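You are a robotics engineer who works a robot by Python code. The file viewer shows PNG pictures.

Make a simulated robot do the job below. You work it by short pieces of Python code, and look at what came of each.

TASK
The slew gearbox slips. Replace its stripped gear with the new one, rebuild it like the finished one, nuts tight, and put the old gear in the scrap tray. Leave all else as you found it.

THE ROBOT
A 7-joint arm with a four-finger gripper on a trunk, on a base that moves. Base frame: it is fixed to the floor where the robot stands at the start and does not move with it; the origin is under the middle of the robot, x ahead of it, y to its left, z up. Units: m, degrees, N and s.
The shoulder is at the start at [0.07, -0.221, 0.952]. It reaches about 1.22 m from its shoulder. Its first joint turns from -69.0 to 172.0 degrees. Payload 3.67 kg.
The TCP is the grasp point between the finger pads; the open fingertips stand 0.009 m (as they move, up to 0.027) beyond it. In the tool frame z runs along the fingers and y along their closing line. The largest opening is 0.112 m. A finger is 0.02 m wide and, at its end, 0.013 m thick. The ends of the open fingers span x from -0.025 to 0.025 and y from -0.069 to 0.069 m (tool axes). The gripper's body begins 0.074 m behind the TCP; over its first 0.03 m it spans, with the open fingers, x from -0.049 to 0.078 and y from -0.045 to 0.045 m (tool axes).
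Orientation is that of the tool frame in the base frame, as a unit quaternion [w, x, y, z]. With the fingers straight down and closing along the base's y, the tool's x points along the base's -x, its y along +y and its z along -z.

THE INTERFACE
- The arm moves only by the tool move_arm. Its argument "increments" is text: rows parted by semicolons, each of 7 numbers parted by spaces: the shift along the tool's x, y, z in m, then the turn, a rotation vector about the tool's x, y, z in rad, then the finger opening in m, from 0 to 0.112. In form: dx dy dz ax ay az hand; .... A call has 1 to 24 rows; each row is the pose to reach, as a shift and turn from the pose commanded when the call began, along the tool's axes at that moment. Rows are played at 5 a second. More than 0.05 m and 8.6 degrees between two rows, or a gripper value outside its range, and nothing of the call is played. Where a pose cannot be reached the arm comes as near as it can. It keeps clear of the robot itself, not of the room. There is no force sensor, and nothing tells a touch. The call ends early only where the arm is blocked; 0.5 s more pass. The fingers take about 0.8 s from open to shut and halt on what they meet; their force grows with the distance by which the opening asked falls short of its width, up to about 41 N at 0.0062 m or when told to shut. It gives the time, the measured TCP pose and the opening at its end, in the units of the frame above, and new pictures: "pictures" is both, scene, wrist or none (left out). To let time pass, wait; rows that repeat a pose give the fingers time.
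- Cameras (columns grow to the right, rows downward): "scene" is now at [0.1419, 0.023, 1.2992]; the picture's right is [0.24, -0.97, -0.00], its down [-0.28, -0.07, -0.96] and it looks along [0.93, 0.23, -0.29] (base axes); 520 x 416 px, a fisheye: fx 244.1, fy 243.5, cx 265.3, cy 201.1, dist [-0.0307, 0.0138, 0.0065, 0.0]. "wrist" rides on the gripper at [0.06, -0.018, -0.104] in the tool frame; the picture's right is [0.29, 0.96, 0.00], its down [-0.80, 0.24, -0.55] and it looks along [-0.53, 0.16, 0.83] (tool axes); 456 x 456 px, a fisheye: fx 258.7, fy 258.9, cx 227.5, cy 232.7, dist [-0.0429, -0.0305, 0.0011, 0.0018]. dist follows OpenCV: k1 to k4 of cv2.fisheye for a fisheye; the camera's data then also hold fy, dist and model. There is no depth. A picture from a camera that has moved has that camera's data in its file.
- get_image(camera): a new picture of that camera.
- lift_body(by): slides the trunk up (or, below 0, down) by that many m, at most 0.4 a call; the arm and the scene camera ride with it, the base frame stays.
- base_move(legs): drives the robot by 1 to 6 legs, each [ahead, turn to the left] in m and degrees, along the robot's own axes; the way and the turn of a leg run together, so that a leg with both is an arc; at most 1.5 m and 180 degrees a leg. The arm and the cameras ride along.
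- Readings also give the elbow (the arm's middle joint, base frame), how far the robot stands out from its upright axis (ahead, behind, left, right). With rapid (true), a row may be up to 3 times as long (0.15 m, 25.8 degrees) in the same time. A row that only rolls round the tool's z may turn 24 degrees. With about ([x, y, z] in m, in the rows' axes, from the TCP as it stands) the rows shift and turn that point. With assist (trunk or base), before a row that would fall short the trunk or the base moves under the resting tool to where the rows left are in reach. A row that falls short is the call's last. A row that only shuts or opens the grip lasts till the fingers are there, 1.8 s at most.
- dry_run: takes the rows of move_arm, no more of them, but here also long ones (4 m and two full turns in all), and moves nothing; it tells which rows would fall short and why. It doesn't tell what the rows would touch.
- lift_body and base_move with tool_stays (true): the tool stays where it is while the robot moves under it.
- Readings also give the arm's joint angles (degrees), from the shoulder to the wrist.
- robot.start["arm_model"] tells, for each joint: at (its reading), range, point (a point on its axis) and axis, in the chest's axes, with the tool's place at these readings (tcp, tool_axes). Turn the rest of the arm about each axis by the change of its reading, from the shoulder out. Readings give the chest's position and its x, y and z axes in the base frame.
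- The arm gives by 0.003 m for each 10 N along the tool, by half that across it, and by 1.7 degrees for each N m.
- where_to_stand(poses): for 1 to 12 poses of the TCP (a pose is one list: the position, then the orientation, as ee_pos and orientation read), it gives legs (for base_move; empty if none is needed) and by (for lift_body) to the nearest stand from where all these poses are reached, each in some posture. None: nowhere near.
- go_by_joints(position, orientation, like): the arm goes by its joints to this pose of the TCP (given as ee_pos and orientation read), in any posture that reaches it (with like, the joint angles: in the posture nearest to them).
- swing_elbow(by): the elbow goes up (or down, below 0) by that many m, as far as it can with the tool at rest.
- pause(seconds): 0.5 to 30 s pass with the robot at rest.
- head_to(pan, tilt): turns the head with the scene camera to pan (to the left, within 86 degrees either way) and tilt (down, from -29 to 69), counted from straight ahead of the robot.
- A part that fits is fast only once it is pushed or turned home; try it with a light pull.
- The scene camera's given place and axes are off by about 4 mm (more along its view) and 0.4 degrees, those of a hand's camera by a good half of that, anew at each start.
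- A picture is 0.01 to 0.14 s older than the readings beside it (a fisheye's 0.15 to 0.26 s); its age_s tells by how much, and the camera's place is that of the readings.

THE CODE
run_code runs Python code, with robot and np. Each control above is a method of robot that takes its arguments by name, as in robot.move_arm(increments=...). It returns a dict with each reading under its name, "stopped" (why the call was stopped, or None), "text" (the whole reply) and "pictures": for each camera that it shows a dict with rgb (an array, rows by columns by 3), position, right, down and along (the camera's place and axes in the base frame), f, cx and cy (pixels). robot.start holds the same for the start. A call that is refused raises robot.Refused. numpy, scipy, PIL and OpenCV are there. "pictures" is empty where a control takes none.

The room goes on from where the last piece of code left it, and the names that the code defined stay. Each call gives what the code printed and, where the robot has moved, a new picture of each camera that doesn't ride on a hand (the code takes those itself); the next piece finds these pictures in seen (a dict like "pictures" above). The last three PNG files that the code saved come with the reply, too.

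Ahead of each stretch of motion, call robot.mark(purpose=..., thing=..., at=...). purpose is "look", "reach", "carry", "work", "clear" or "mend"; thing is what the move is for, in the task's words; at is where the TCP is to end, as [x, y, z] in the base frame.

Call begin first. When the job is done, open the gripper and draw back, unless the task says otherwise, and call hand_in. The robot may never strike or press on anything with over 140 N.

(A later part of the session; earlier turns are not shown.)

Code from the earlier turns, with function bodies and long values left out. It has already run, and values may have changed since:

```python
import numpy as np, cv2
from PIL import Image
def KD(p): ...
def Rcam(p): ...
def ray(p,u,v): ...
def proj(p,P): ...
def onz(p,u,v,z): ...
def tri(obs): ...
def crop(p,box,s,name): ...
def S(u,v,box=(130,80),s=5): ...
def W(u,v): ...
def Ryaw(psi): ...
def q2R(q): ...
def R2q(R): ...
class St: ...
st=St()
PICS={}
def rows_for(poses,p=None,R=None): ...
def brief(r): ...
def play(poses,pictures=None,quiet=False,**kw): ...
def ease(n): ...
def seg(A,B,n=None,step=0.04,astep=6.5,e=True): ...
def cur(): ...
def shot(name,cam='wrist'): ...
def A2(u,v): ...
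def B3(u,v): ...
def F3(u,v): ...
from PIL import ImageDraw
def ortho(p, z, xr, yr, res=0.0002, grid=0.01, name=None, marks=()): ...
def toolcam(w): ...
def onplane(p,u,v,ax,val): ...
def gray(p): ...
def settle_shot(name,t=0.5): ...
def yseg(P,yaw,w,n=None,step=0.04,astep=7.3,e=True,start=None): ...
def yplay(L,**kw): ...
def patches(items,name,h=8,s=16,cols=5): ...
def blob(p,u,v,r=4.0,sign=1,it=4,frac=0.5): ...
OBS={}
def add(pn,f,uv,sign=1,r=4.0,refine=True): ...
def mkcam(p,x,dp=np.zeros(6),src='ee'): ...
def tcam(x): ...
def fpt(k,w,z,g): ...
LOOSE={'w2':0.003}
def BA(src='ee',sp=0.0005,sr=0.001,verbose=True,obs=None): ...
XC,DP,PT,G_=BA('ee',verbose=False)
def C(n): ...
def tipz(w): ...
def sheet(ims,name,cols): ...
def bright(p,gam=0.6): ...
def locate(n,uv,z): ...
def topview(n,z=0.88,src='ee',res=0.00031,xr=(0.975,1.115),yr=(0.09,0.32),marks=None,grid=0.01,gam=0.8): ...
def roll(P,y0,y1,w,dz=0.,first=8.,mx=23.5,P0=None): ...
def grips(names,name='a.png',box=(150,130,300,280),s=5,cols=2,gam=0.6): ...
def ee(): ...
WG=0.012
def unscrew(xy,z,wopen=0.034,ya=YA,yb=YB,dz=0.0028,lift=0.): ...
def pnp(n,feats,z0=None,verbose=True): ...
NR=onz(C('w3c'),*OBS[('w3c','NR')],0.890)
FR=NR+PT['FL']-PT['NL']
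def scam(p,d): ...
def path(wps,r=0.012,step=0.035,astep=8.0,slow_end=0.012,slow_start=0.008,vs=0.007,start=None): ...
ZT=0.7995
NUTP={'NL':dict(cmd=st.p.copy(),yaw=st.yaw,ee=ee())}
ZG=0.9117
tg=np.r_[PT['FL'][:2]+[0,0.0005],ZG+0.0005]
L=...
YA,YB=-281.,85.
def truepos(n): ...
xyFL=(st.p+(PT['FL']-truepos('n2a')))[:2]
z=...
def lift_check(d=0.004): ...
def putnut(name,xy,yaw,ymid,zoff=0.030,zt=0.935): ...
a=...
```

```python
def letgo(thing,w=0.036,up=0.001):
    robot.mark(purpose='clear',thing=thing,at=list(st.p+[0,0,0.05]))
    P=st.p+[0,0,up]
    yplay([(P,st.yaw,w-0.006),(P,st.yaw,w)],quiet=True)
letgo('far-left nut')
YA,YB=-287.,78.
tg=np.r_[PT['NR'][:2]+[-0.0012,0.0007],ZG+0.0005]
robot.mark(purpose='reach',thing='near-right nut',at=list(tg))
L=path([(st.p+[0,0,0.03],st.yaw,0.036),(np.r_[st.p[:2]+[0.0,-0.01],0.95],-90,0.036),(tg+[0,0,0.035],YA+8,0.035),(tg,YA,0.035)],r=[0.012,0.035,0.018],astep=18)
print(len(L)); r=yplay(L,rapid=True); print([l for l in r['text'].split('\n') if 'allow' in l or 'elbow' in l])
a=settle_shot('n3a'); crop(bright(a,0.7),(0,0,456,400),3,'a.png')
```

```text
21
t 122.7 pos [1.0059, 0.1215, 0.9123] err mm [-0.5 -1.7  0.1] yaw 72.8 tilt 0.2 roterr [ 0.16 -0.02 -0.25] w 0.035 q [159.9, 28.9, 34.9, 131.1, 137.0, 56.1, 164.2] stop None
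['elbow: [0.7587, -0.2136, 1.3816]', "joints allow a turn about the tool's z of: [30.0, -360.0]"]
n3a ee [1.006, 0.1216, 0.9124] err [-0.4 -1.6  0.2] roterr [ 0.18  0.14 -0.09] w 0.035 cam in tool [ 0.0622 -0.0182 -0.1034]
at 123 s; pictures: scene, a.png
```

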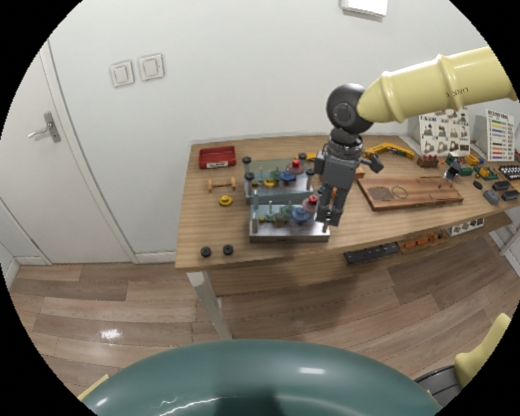

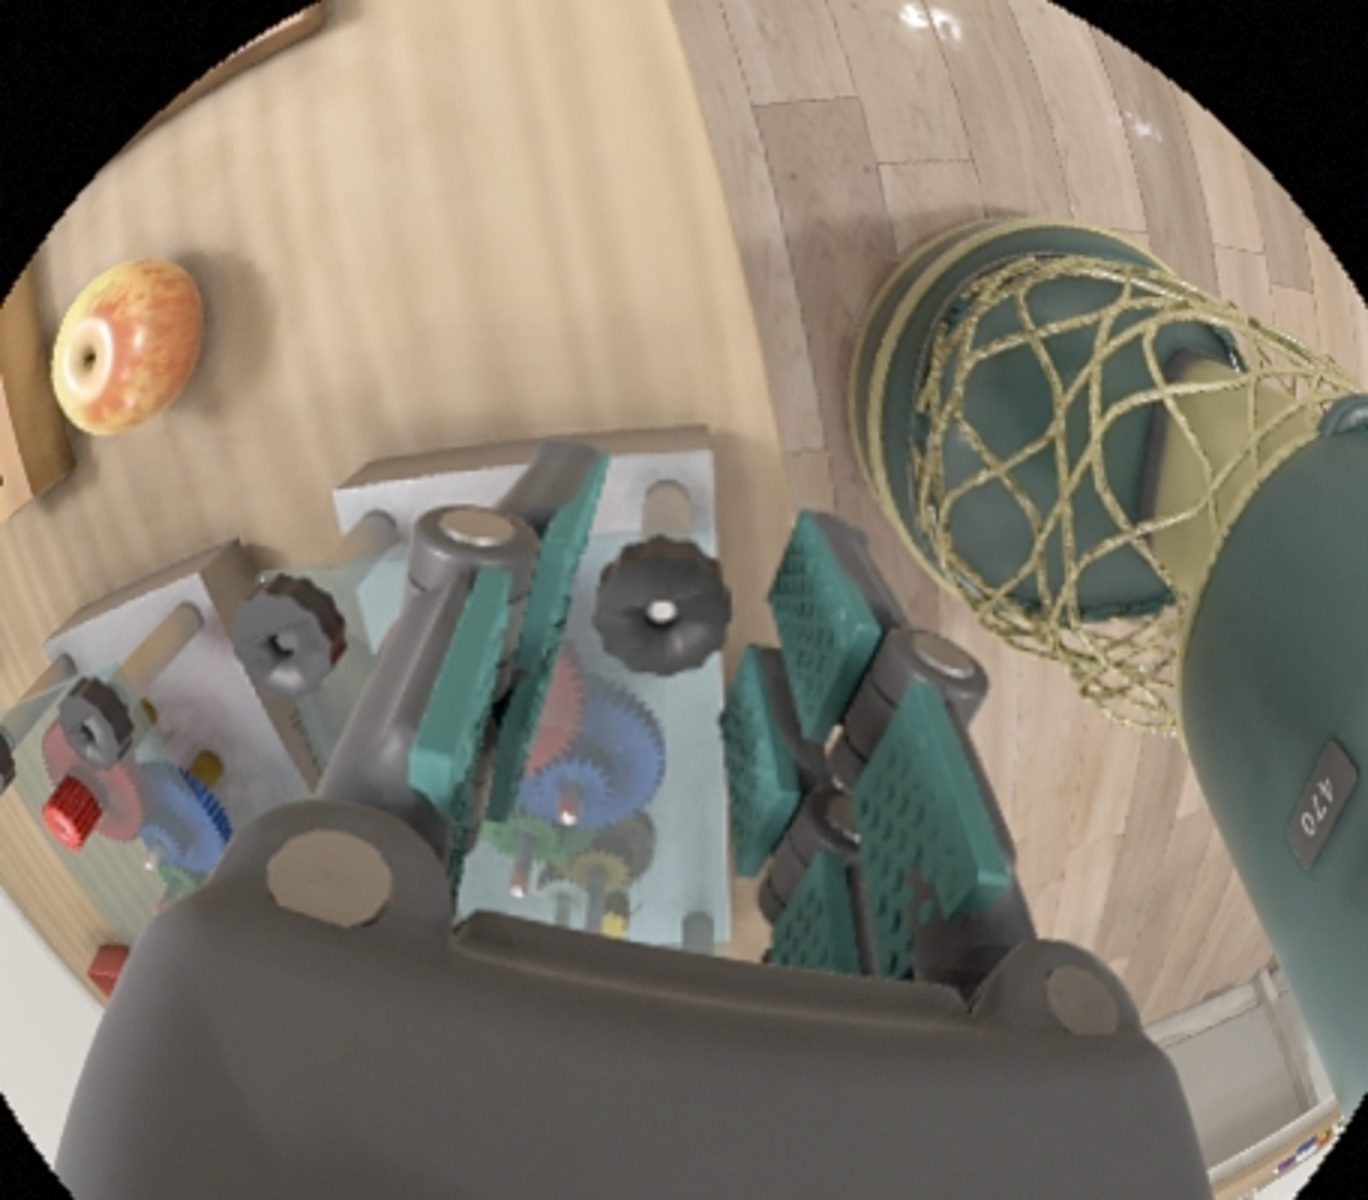

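```python
def in_tool(n,uv,zt):
    return onplane(tcam(XC),uv[0],uv[1],2,zt)
for n in('n1b','n1c','n2b0','n3a'):
    uv=blob(PICS[n],*F3(665,612)); print(n,np.round(uv,2),in_tool(n,uv,(truepos(n)[2] if n in DP else PICS[n]['ee'][2])-0.890))
off=in_tool('n3a',uv,a['ee'][2]-0.890); d=a['eR']@np.r_[off[:2],0]; print(d)
xyNR=(st.p+d)[:2]
robot.mark(purpose='work',thing='near-right nut',at=list(np.r_[xyNR,ZG]))
P=np.r_[xyNR,st.p[2]]; z=P[2]
yplay([(P,st.yaw,0.030),(P,st.yaw,WG)])
yplay(roll(P,st.yaw,-110,WG,dz=0.0005))
b=settle_shot('n3b'); crop(bright(b,0.7),(0,0,456,400),3,'a.png')
```

```text
n1b [222.58 203.17] [-0.0002  0.      0.0219]
n1c [222.29 203.34] [-0.0002 -0.0002  0.0216]
n2b0 [222.24 203.27] [-0.0009  0.      0.0231]
n3a [220.42 203.04] [-0.0007 -0.0011  0.0224]
[ 0.0013  0.0003 -0.    ]
t 123.8 pos [1.0063, 0.1209, 0.9129] err mm [-1.4 -2.7  0.7] yaw 72.9 tilt 0.2 roterr [ 0.18  0.14 -0.09] w 0.0234 q [159.9, 28.9, 34.9, 131.0, 137.0, 56.0, 164.1] stop None
t 126.0 pos [1.0062, 0.1209, 0.9134] err mm [-1.5 -2.7  0.7] yaw -109.8 tilt 0.3 roterr [-0.12 -0.23  0.21] w 0.0234 q [134.1, 46.1, 66.0, 131.0, 118.6, 79.0, 6.0] stop None
n3b ee [1.0062, 0.1209, 0.9134] err [-1.5 -2.7  0.7] roterr [-0.12 -0.23  0.05] w 0.0234 cam in tool [ 0.0598 -0.0188 -0.1025]
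at 126 s; pictures: scene, a.png
```

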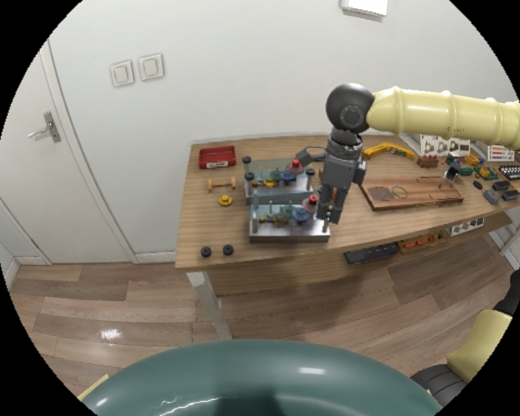

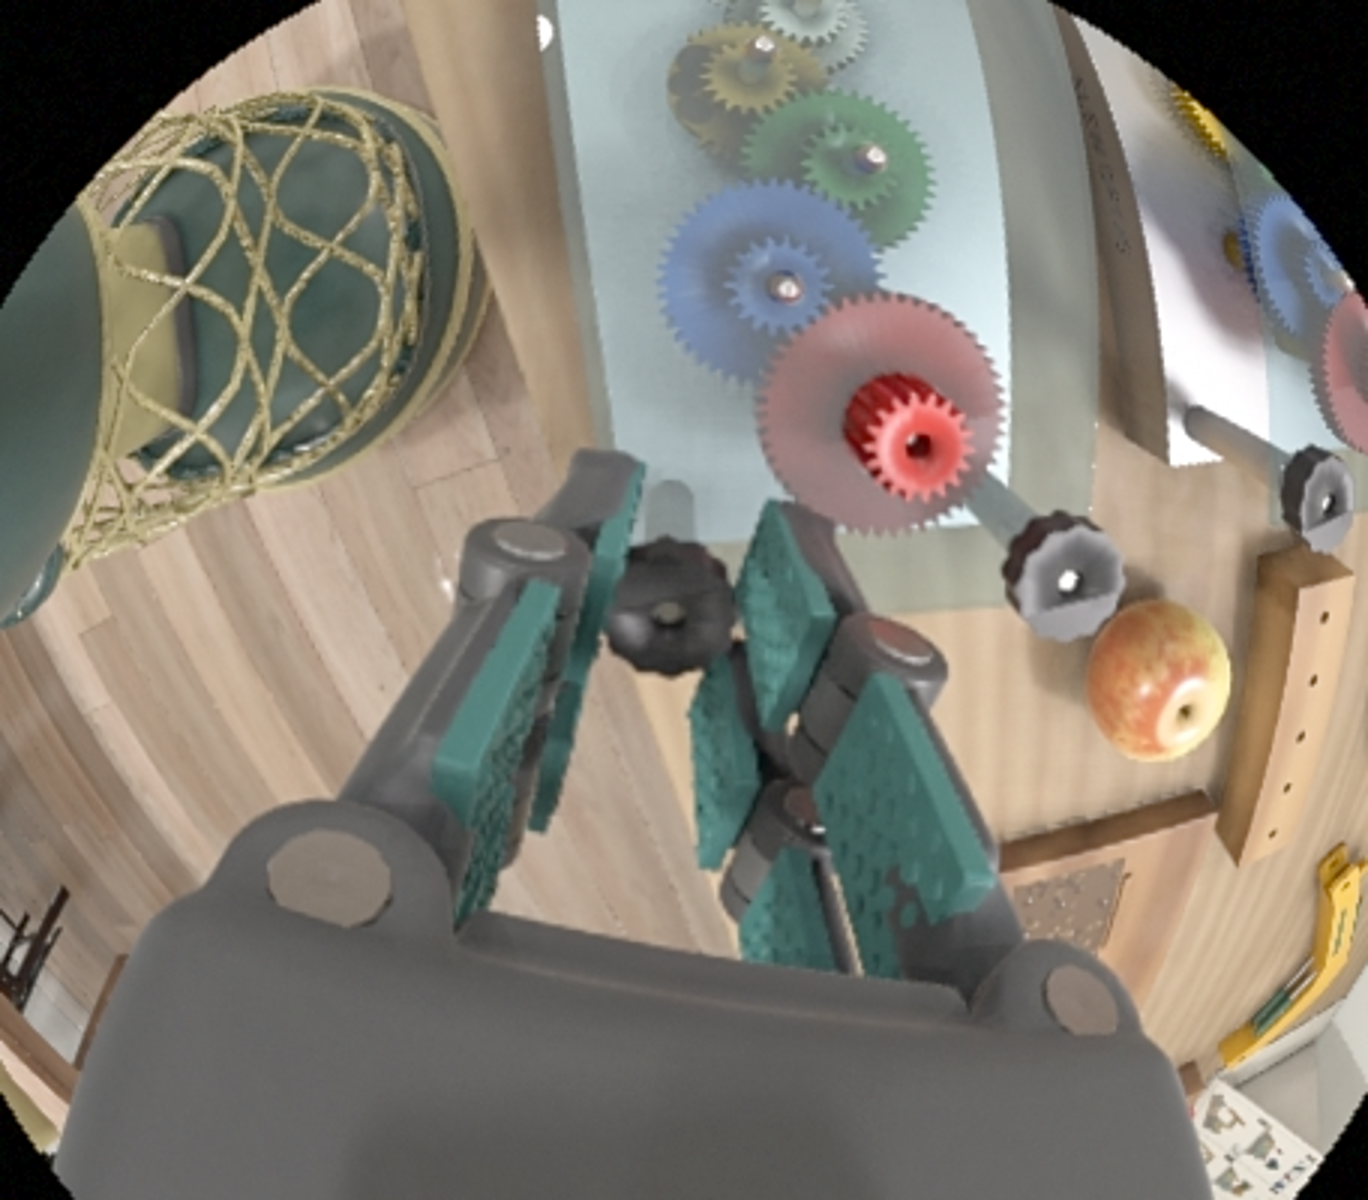

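```python
xyNR=xyNR+[-0.0003,-0.001]
P=np.r_[xyNR,st.p[2]]
yplay(roll(P,st.yaw,YB,WG,dz=0.0008))
z=0.9127
for i in range(3):
    rise=unscrew(xyNR,z,wopen=0.033,ya=YA,yb=YB,dz=0.0015 if i<2 else 0.004); z+=0.0009
c=settle_shot('n3c'); grips(['n3b','n3c'])
for f,uv in dict(Y=(764,46),G=(875,156),B=(786,288),FR=(1068,580),NR=(668,612),NR2=(1329,502)).items(): add('n3b',f,F3(*uv),r=4.5)
add('n3b','R',F3(918,445),-1)
for f,uv in dict(NR=(660,611),B=(567,816),G=(517,890)).items(): add('n3a',f,F3(*uv))
add('w5','NR2',F3(1238,226),r=3)
for f,uv in dict(W=(908,460),Y=(1012,375),G=(958,233),B=(1063,155),FL=(682,616)).items(): add('n2a',f,F3(*uv),r=4.5)
for n in('n1b','n1c'):
    for f in('W','Y','G','B','NL'): add(n,f,proj(C(n),PT[f]),r=4.5)
for n in('n3a','n3b','n2a','n1b','n1c'): LOOSE[n]=0.002
XC2,DP2,PT2,G2=BA('ee',sp=0.0007)
print(np.linalg.norm((PT2['FR']-PT2['R'])[:2]),np.linalg.norm(PT2['NR']-PT2['NL']),np.linalg.norm(PT2['FR']-PT2['FL']),np.linalg.norm(PT2['FL']-PT2['NL']),np.linalg.norm(PT2['FR']-PT2['NR']))
```

```text
t 129.5 pos [1.0065, 0.1202, 0.9137] err mm [-0.9 -2.4  0.2] yaw 77.8 tilt 0.1 roterr [-0.07  0.09 -0.18] w 0.0234 q [101.8, 48.5, 102.1, 130.9, 110.0, 100.5, -172.3] stop None
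grip [1.0076 0.1199 0.9105] 0.0236 end [1.0064 0.1205 0.9118] 0.0236 rise mm 1.3 cmd [1.0074 0.1226 0.9142] q7 -172.5 elbow [0.9358, -0.3417, 1.039] yaw err -0.0
grip [1.0061 0.1219 0.9125] 0.0236 end [1.0073 0.1214 0.9141] 0.0236 rise mm 1.6 cmd [1.0074 0.1226 0.9151] q7 -172.7 elbow [0.9373, -0.3431, 1.036] yaw err 0.2
grip [1.008  0.1204 0.9158] 0.0236 end [1.0067 0.12   0.9185] 0.0236 rise mm 2.7 cmd [1.0074 0.1226 0.9185] q7 -172.6 elbow [0.9358, -0.3423, 1.0395] yaw err -0.0
n3c ee [1.0077, 0.1197, 0.9179] err [ 0.3 -2.9 -0.6] roterr [ 0.07 -0.09 -0.09] w 0.0236 cam in tool [ 0.0613 -0.0161 -0.1053]
ee cost 39.6556345289595 x [ 3.7092  1.3333 -2.8504] [-0.1642  0.0346 -0.0411] g [24.7139  5.3685  0.4583  9.1057 14.7447 23.0375 26.62  ]
   n1b [ 1.07  0.19 -0.22] [-0.   -0.    0.01]
   n1c [ 1.23  0.14 -0.57] [ 0.   -0.   -0.01]
   n2a [ 2.59  0.47 -0.43] [-0.01  0.   -0.02]
   n3a [ 0.2  -0.64 -0.15] [-0.    0.   -0.01]
   n3b [ 1.47  1.41 -1.44] [ 0.01 -0.   -0.02]
   w1 [ 0.03 -0.15  0.14] [-0.01 -0.    0.  ]
   w2 [-0.2   2.19  0.43] [ 0.02 -0.01 -0.02]
   w3c [-0.53  0.66  0.25] [-0.  0.  0.]
   w4 [ 0.15 -0.81 -0.62] [-0.02  0.    0.  ]
   w5 [-0.17  0.59  0.26] [0.02 0.   0.04]
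   w6 [-0.19 -0.76  0.13] [-0.02  0.01  0.03]
   B [1.0315 0.1803 0.8829]
   FL [1.0793 0.2903 0.8905]
   G [1.0482 0.2069 0.8834]
   NL [0.9993 0.2867 0.8901]
   NL2 [1.1321 0.3103 0.8896]
   NR [1.0074 0.1217 0.8892]
   NR2 [1.1639 0.1504 0.8924]
   R [1.0523 0.154  0.8944]
   W [1.0447 0.2528 0.8838]
   Y [1.0302 0.2298 0.8835]
   new [1.1268 0.381  0.8147]
Traceback (most recent call last):
  File "code33", line 18, in <module>
    print(np.linalg.norm((PT2['FR']-PT2['R'])[:2]),np.linalg.norm(PT2['NR']-PT2['NL']),np.linalg.norm(PT2['FR']-PT2['FL']),np.linalg.norm(PT2['FL']-PT2['NL']),np.linalg.norm(PT2['FR']-PT2['NR']))
                          ~~~^^^^^^
KeyError: 'FR'
at 158 s; pictures: scene, a.png
```

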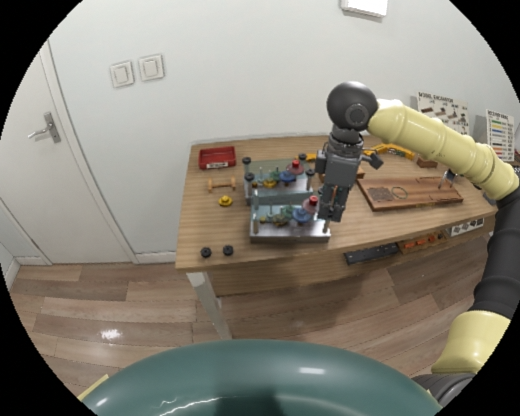

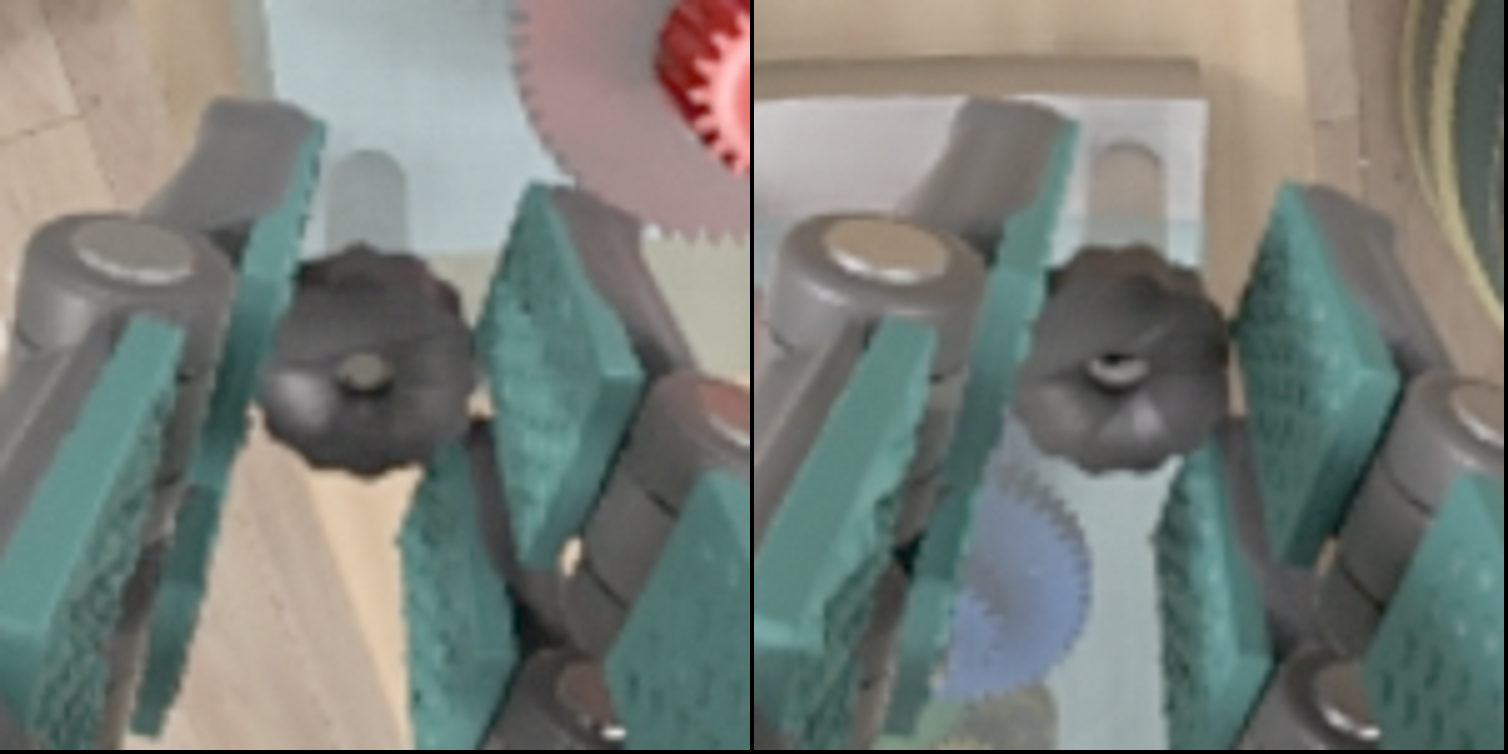

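```python
XC=XC2; DP.update(DP2); PT.update(PT2)
PT['FR']=onz(C('n3b'),*OBS[('n3b','FR')],0.890); print(PT['FR'],PT['NR']+PT['FL']-PT['NL'],np.linalg.norm((PT['FR']-PT['R'])[:2]))
robot.mark(purpose='carry',thing='near-right nut',at=[0.937,0.445,ZT+0.031])
if lift_check():
    putnut('NR',(0.937,0.445),-20,-5,zoff=0.031)
    a=settle_shot('n3d'); crop(bright(a,0.7),(0,0,456,330),3,'a.png')
ortho(bright(C('n3b'),0.8),0.8945,(1.03,1.11),(0.10,0.18),0.0001,marks=[(*PT['R'][:2],0.0095),(*PT['FR'][:2],0.0352),(*PT['FR'][:2],0.013)],name='b.png')
# finger outline drawn into the gripping picture
im=Image.fromarray(bright(PICS['n3b'],0.7)['rgb']).crop((150,140,300,260)).resize((1500,1200),Image.BICUBIC); d=ImageDraw.Draw(im)
tcx=tcam(XC)
def dl(P,Q,col):
    uv=(proj(tcx,np.linspace(P,Q,12))-[150,140]+.5)*10; d.line([tuple(x) for x in uv],fill=col)
for sy in(-1,1):
    for zz,col in((0.0272,'red'),(0.0172,'yellow')):
        y0,y1=sy*0.0117,sy*0.0247
        for P,Q in(((0.025,y0),(0.025,y1)),((0.025,y1),(0.005,y1)),((0.005,y1),(0.005,y0)),((0.005,y0),(0.025,y0))): dl([*P,zz],[*Q,zz],col)
im.save('c.png')
```

```text
[1.088  0.1261 0.89  ] [1.0874 0.1253 0.8896] 0.04522644369306167
lifted mm 4.2 of 4.0
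18
t 163.3 pos [0.9371, 0.4448, 0.8325] err mm [ 0.1 -0.2  2. ] yaw -20.0 tilt 0.4 roterr [ 0.38  0.17 -0.04] w 0.0236 q [113.8, 7.9, 83.2, 119.2, 109.5, 75.7, -52.1] stop None
n3d ee [0.9372, 0.4446, 0.8325] err [ 0.2 -0.4  2. ] roterr [ 0.38  0.17 -0.04] w 0.0236 cam in tool [ 0.0607 -0.02   -0.1027]
at 164 s; pictures: scene, a.png, b.png, c.png
```

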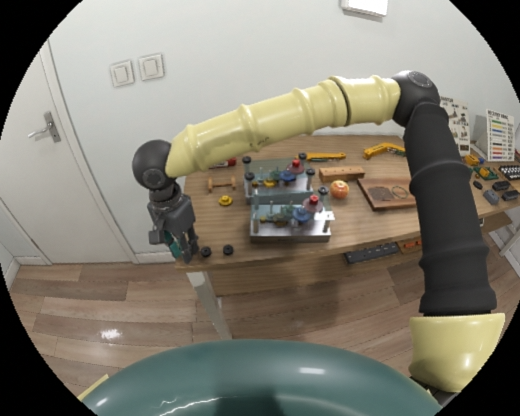

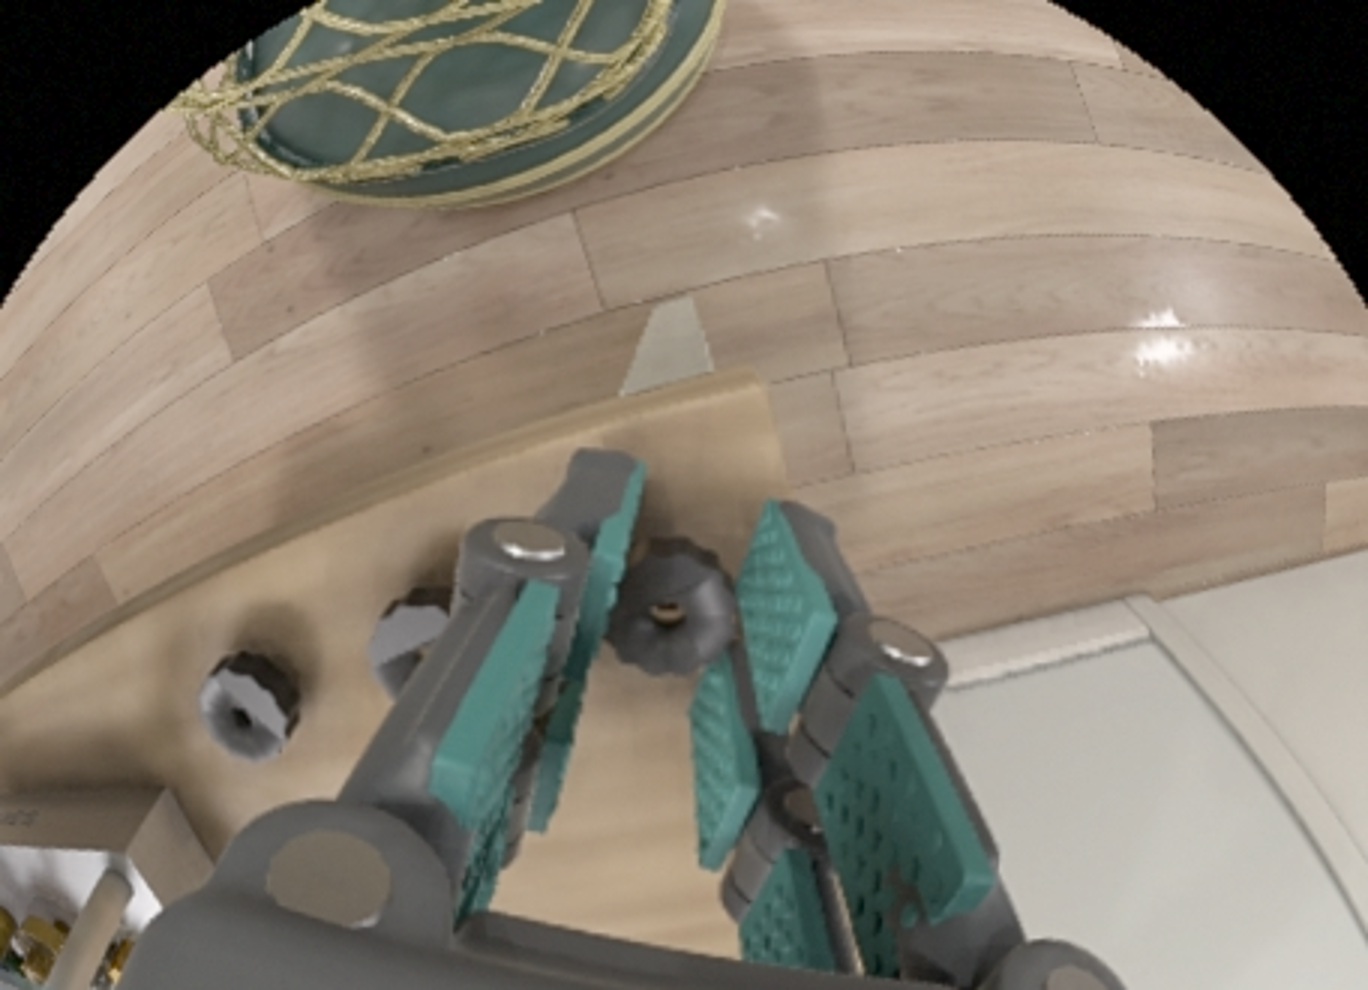

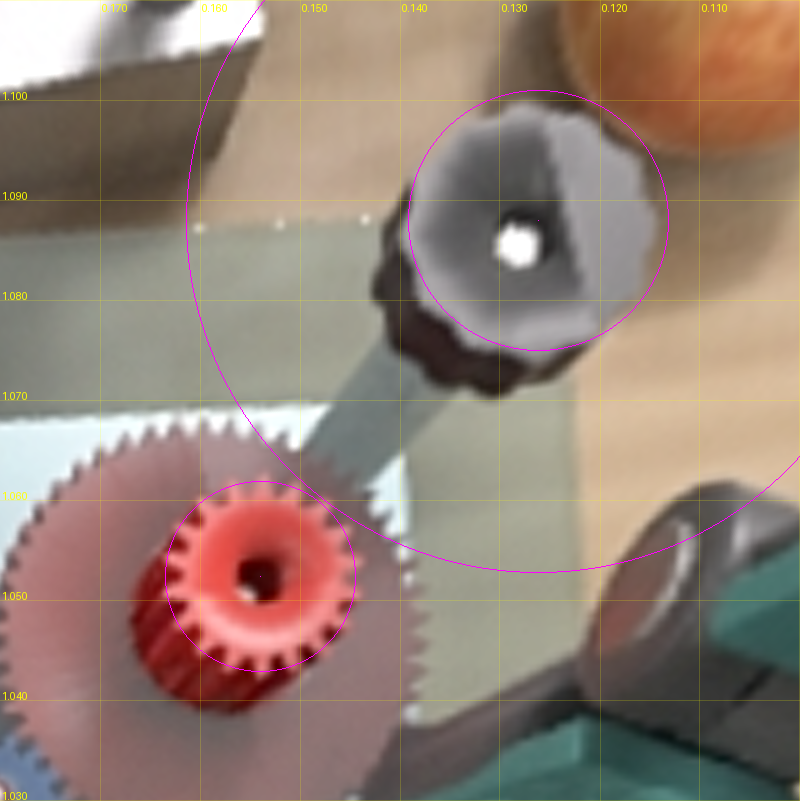

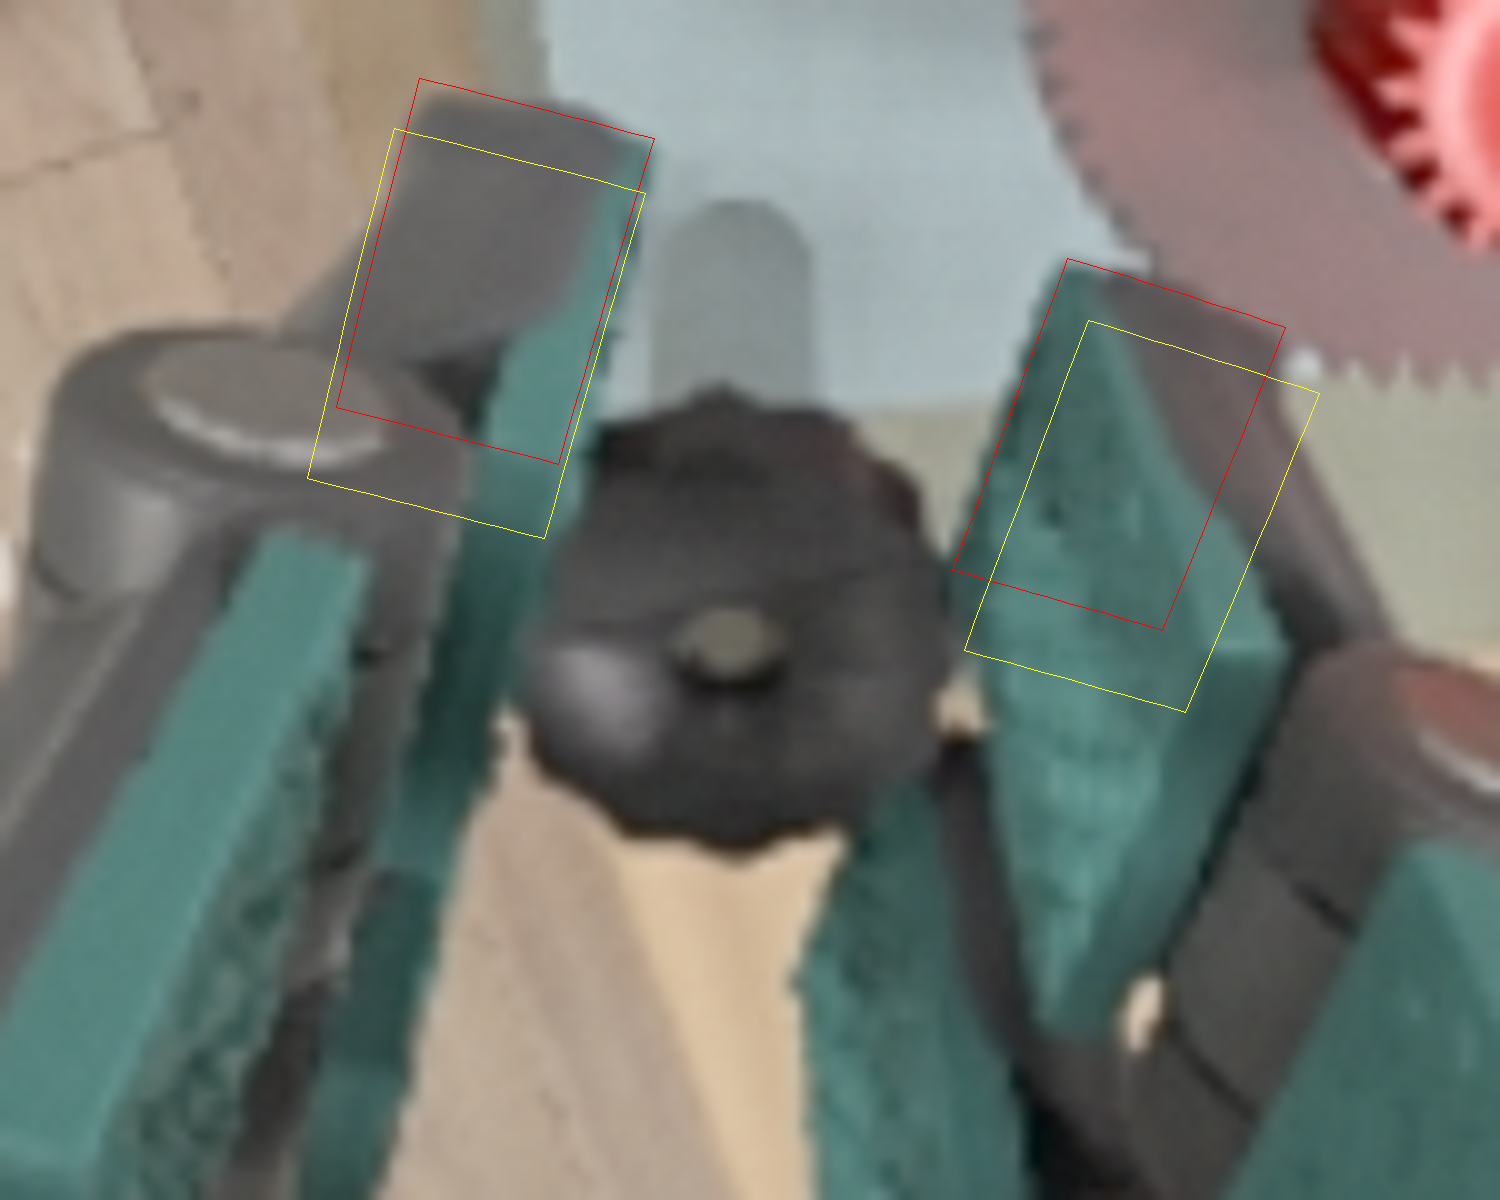

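```python
letgo('near-right nut')
YA,YB=-296.,69.
away=(PT['FR']-PT['R'])[:2]; away/=np.linalg.norm(away)
tg=np.r_[PT['FR'][:2]+[-0.0010,0.0008]+0.0005*away,ZG+0.0005]
robot.mark(purpose='reach',thing='far-right nut',at=list(tg))
L=path([(st.p+[0,0,0.03],st.yaw,0.036),(np.r_[st.p[:2]+[0.01,-0.01],0.95],-90,0.036),(tg+[0,0,0.035],YA+8,0.034),(tg+[0,0,0.012],YA,0.033)],r=[0.012,0.035,0.011],astep=18,slow_end=0.004)
print(len(L)); r=yplay(L,rapid=True); print([l for l in r['text'].split('\n') if 'allow' in l or 'elbow' in l])
a=settle_shot('n4a'); crop(bright(a,0.7),(0,0,456,400),3,'a.png')
uv=blob(a,*proj(mkcam(a,XC),PT['FR'])); off=in_tool('n4a',uv,a['ee'][2]-0.890); d=a['eR']@np.r_[off[:2],0]; print(uv,d)
```

```text
20
t 169.0 pos [1.0874, 0.1266, 0.9253] err mm [ 0.  -0.   1.1] yaw 63.8 tilt 0.3 roterr [ 0.07  0.32 -0.24] w 0.0326 q [157.2, 23.0, 31.3, 120.3, 142.5, 56.6, 163.5] stop None
['elbow: [0.7899, -0.1662, 1.3898]', "joints allow a turn about the tool's z of: [20.0, -360.0]"]
n4a ee [1.0875, 0.1268, 0.9253] err [0.1 0.2 1.1] roterr [ 0.07  0.32 -0.15] w 0.0326 cam in tool [ 0.0627 -0.0169 -0.1042]
(np.float64(222.83309616585368), np.float64(191.44993262783424)) [-0.0001 -0.0009 -0.    ]
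at 170 s; pictures: scene, a.png
```

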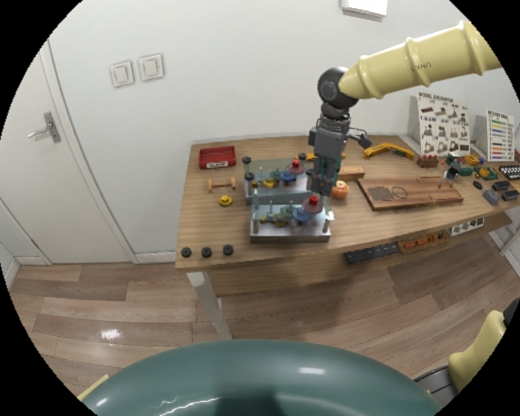

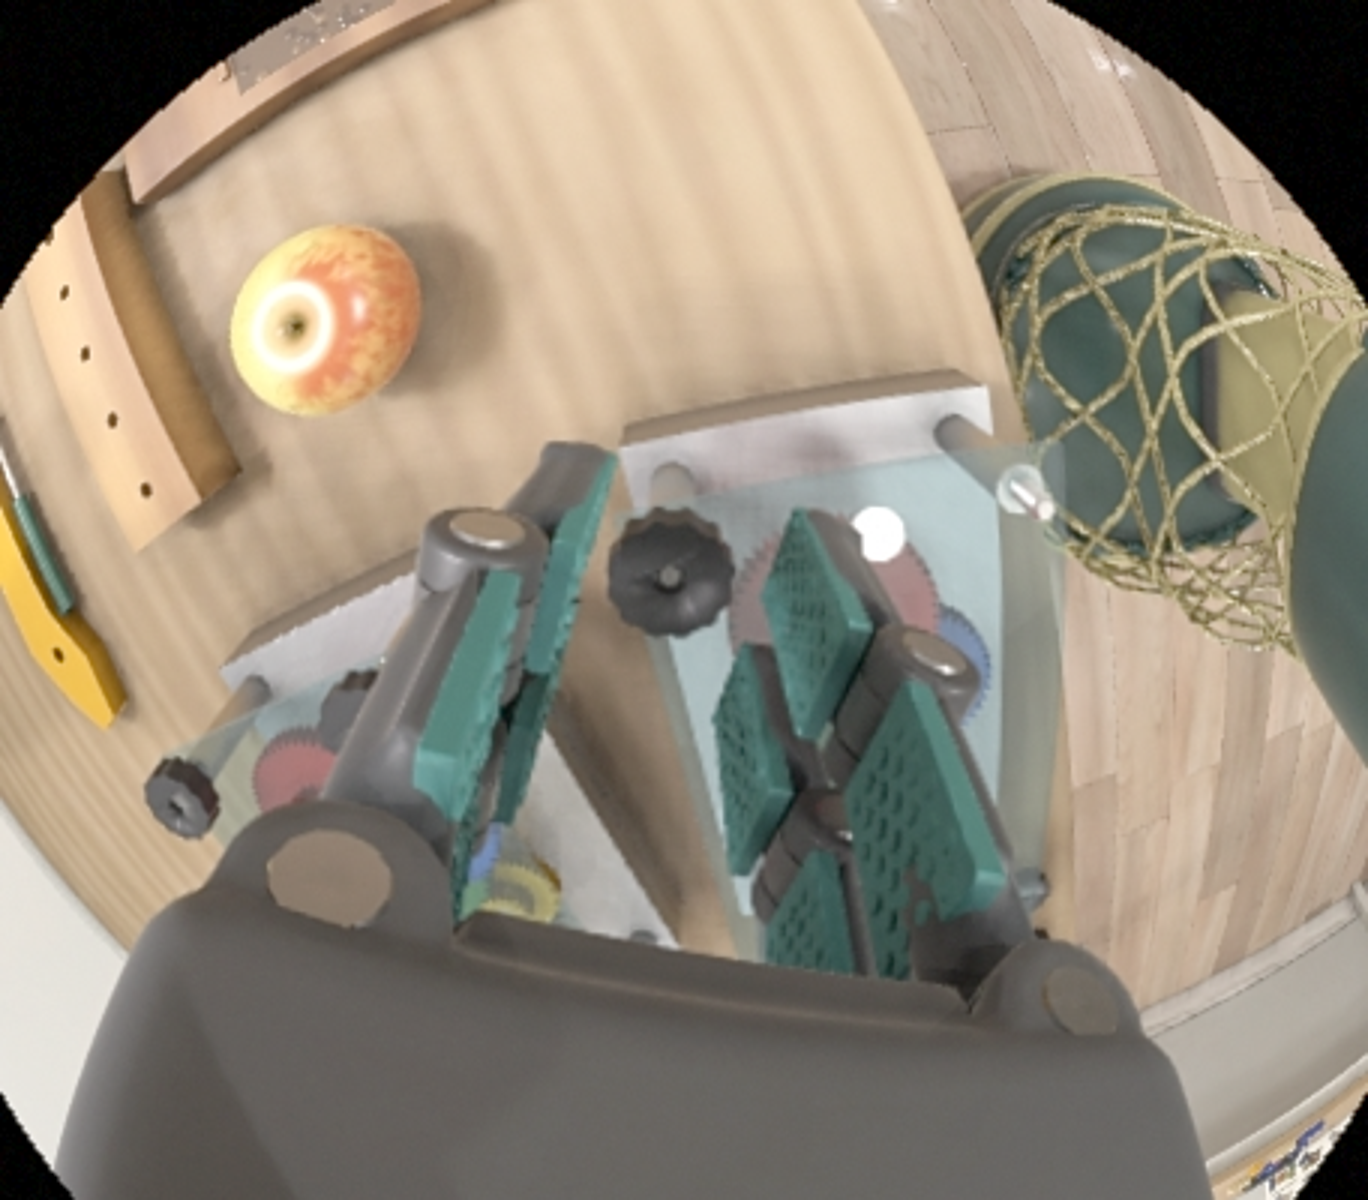

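```python
xyFR=(st.p+d)[:2]+0.0004*away; print(xyFR)
P=np.r_[xyFR,0.9118]
yplay(yseg(P,YA,0.032,n=2)+[(P,YA,0.028),(P,YA,WG)])
robot.mark(purpose='work',thing='far-right nut',at=list(P))
yplay([(P,YA+dd,WG) for dd in(6,14,22,30)])
b=settle_shot('n4b')
yplay([(P,YA+dd,WG) for dd in(40,60,80,100,110,120)])
b=settle_shot('n4c'); grips(['n4b','n4c'],box=(170,110,350,290),s=4)
```

```text
[1.0876 0.1255]
t 171.2 pos [1.0869, 0.1243, 0.9101] err mm [-0.7 -1.2 -1.7] yaw 63.9 tilt 0.4 roterr [ 0.01  0.41 -0.15] w 0.0234 q [156.3, 22.7, 30.7, 121.0, 141.8, 55.0, 163.8] stop None
t 172.4 pos [1.087, 0.1243, 0.9101] err mm [-0.6 -1.2 -1.7] yaw 94.1 tilt 0.3 roterr [-0.09  0.24  0.05] w 0.0234 q [152.5, 27.8, 36.4, 121.0, 135.1, 59.5, 139.8] stop None
n4b ee [1.087, 0.1243, 0.9101] err [-0.6 -1.2 -1.7] roterr [-0.09  0.24  0.05] w 0.0234 cam in tool [ 0.0612 -0.018  -0.1046]
t 174.4 pos [1.0871, 0.1246, 0.9104] err mm [-0.5 -0.9 -1.4] yaw -175.9 tilt 0.3 roterr [-0.22 -0.24  0.13] w 0.0234 q [140.0, 38.6, 53.3, 121.2, 122.2, 72.0, 61.1] stop None
n4c ee [1.0871, 0.1245, 0.9104] err [-0.5 -1.  -1.4] roterr [-0.11 -0.23  0.13] w 0.0234 cam in tool [ 0.0593 -0.0171 -0.1049]
at 175 s; pictures: scene, a.png
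```

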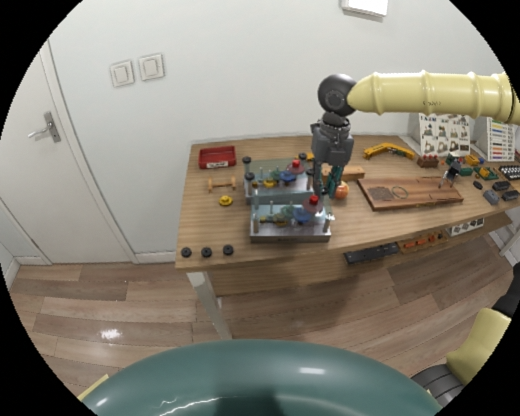

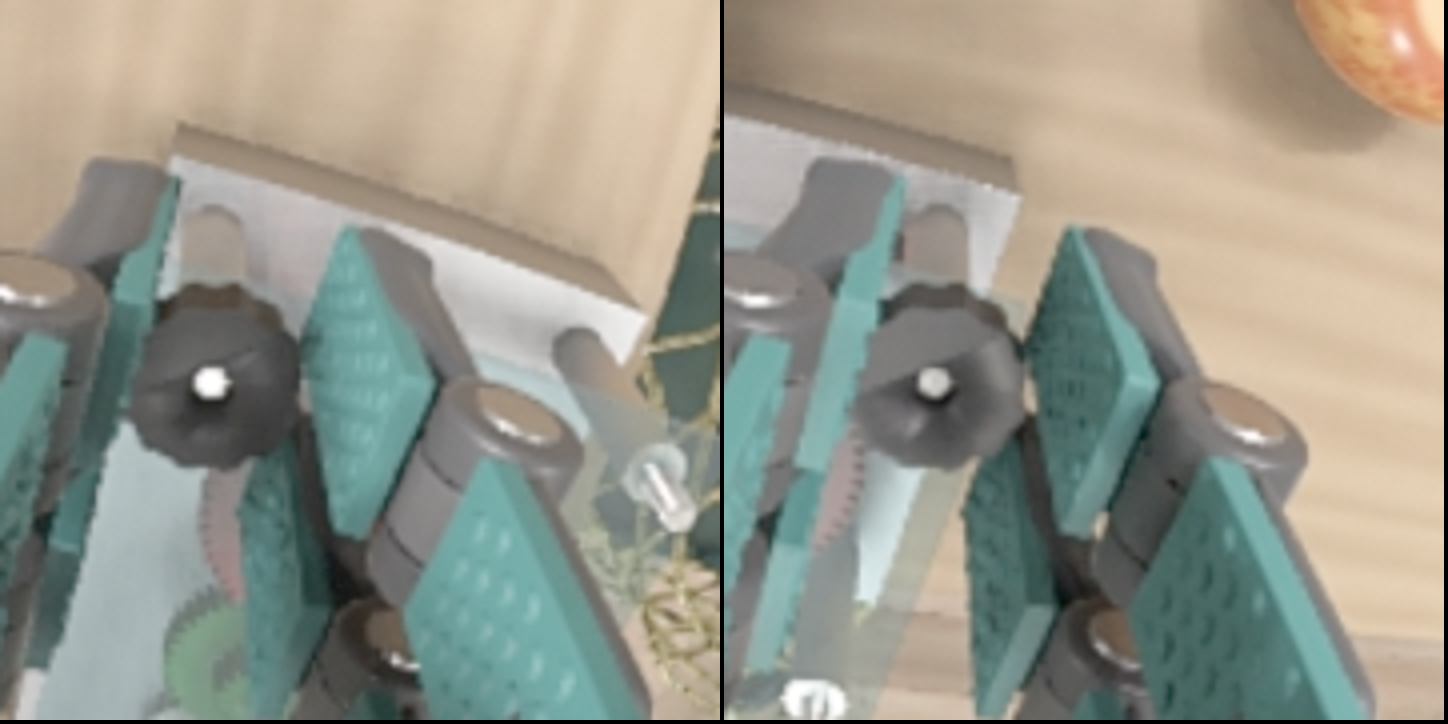

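```python
def hop_back(P,y0,y1,wopen=0.032,h=0.9245):
    # open, rise over the red pinion, wind the wrist round, come down again
    s=np.sign(y1-y0); H=np.r_[P[:2],h]
    L=[(st.p,y0,wopen),((st.p+H)/2,y0+s*2,wopen),(H,y0+s*9,wopen)]
    n=int(np.ceil((abs(y1-y0)-14)/23.6)); L+=[(H,y0+s*(9+(abs(y1-y0)-14)*(i+1)/n),wopen) for i in range(n)]
    L+=[(H-[0,0,0.001],y1,wopen),((H+P)/2,y1,wopen),(P,y1,wopen-0.002),(P,y1,WG)]
    return L
yplay(roll(P,st.yaw,YB,WG,dz=0.0015))
z=0.9137
for i in range(3):
    P=np.r_[xyFR,z]; L=hop_back(P,YB,YA); yplay(L,quiet=True); e0=ee(); 
    yplay(roll(P,YA,YB,WG,dz=0.0015 if i<2 else 0.004),quiet=True)
    print(len(L),e0,ee(),'rise',(ee()-e0)[2],st.last['width'],st.last['joint angles'][6],st.last['elbow']); z+=0.0009
c=settle_shot('n4d'); grips(['n4c','n4d'])
```

```text
t 178.0 pos [1.088, 0.1237, 0.9112] err mm [ 0.4 -1.8 -2.1] yaw 69.1 tilt 0.1 roterr [-0.09 -0.06  0.06] w 0.0234 q [106.4, 46.3, 93.4, 121.1, 107.7, 97.2, -172.6] stop None
22 [1.0866 0.1243 0.9139] [1.0864 0.1229 0.9152] rise 0.0012999999999999678 0.0235 -172.7 [0.9428, -0.3288, 1.0638]
22 [1.0878 0.1233 0.9137] [1.0886 0.1247 0.9148] rise 0.0010999999999999899 0.0229 -172.8 [0.9426, -0.3274, 1.0682]
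22 [1.0887 0.1248 0.9144] [1.087  0.1232 0.9188] rise 0.0043999999999999595 0.0226 -172.5 [0.9435, -0.3321, 1.0653]
n4d ee [1.087, 0.1237, 0.9185] err [-0.6 -1.8 -1. ] roterr [ 0.16 -0.03 -0.03] w 0.0226 cam in tool [ 0.0623 -0.018  -0.1045]
at 206 s; pictures: scene, a.png
```

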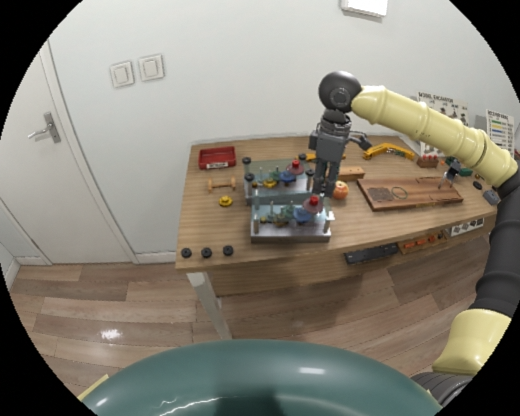

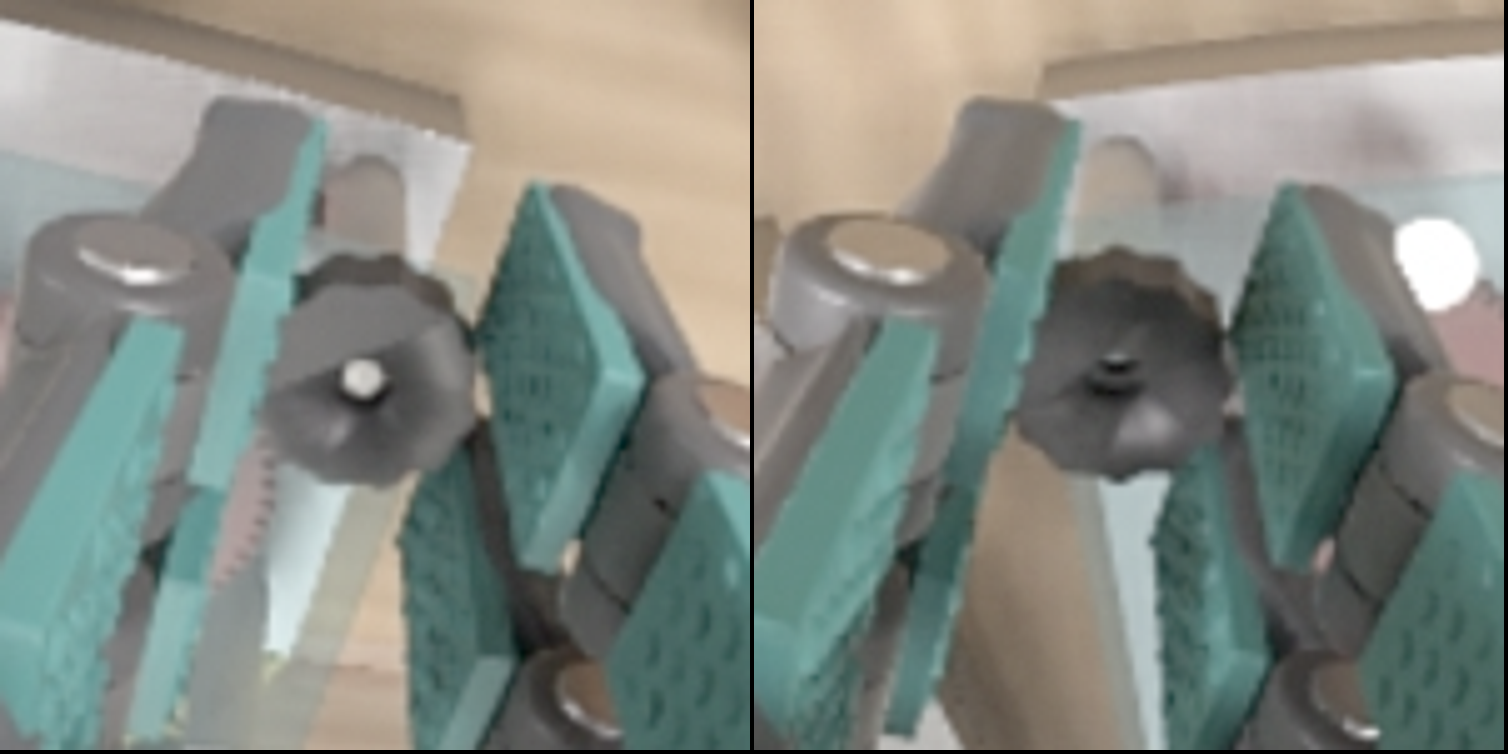

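```python
robot.mark(purpose='carry',thing='far-right nut',at=[0.99,0.455,ZT+0.031])
if lift_check():
    putnut('FR',(0.99,0.455),-10,0,zoff=0.031,zt=0.94)
    a=settle_shot('n4e'); crop(bright(a,0.7),(0,0,456,330),3,'a.png')
studs=np.array([PT[k] for k in('NL','FL','NR','FR')]); CC=studs.mean(0)
v=(PT['NL']+PT['FL']-PT['NR']-PT['FR'])/2; GA=np.degrees(np.arctan2(-v[0],v[1])); print(CC,GA,np.linalg.norm(v))
```

```text
lifted mm 4.0 of 4.0
18
t 211.5 pos [0.9899, 0.4548, 0.8305] err mm [-0.1 -0.2  0. ] yaw -9.8 tilt 0.2 roterr [-0.1   0.12  0.24] w 0.0226 q [113.8, 7.7, 80.8, 113.2, 110.1, 76.1, -68.7] stop None
n4e ee [0.9896, 0.4547, 0.8309] err [-0.4 -0.3  0.4] roterr [0.   0.   0.24] w 0.0226 cam in tool [ 0.0607 -0.0198 -0.1045]
[1.0435 0.2062 0.8899] 2.9241543979322357 0.16478232440329213
at 212 s; pictures: scene, a.png
```

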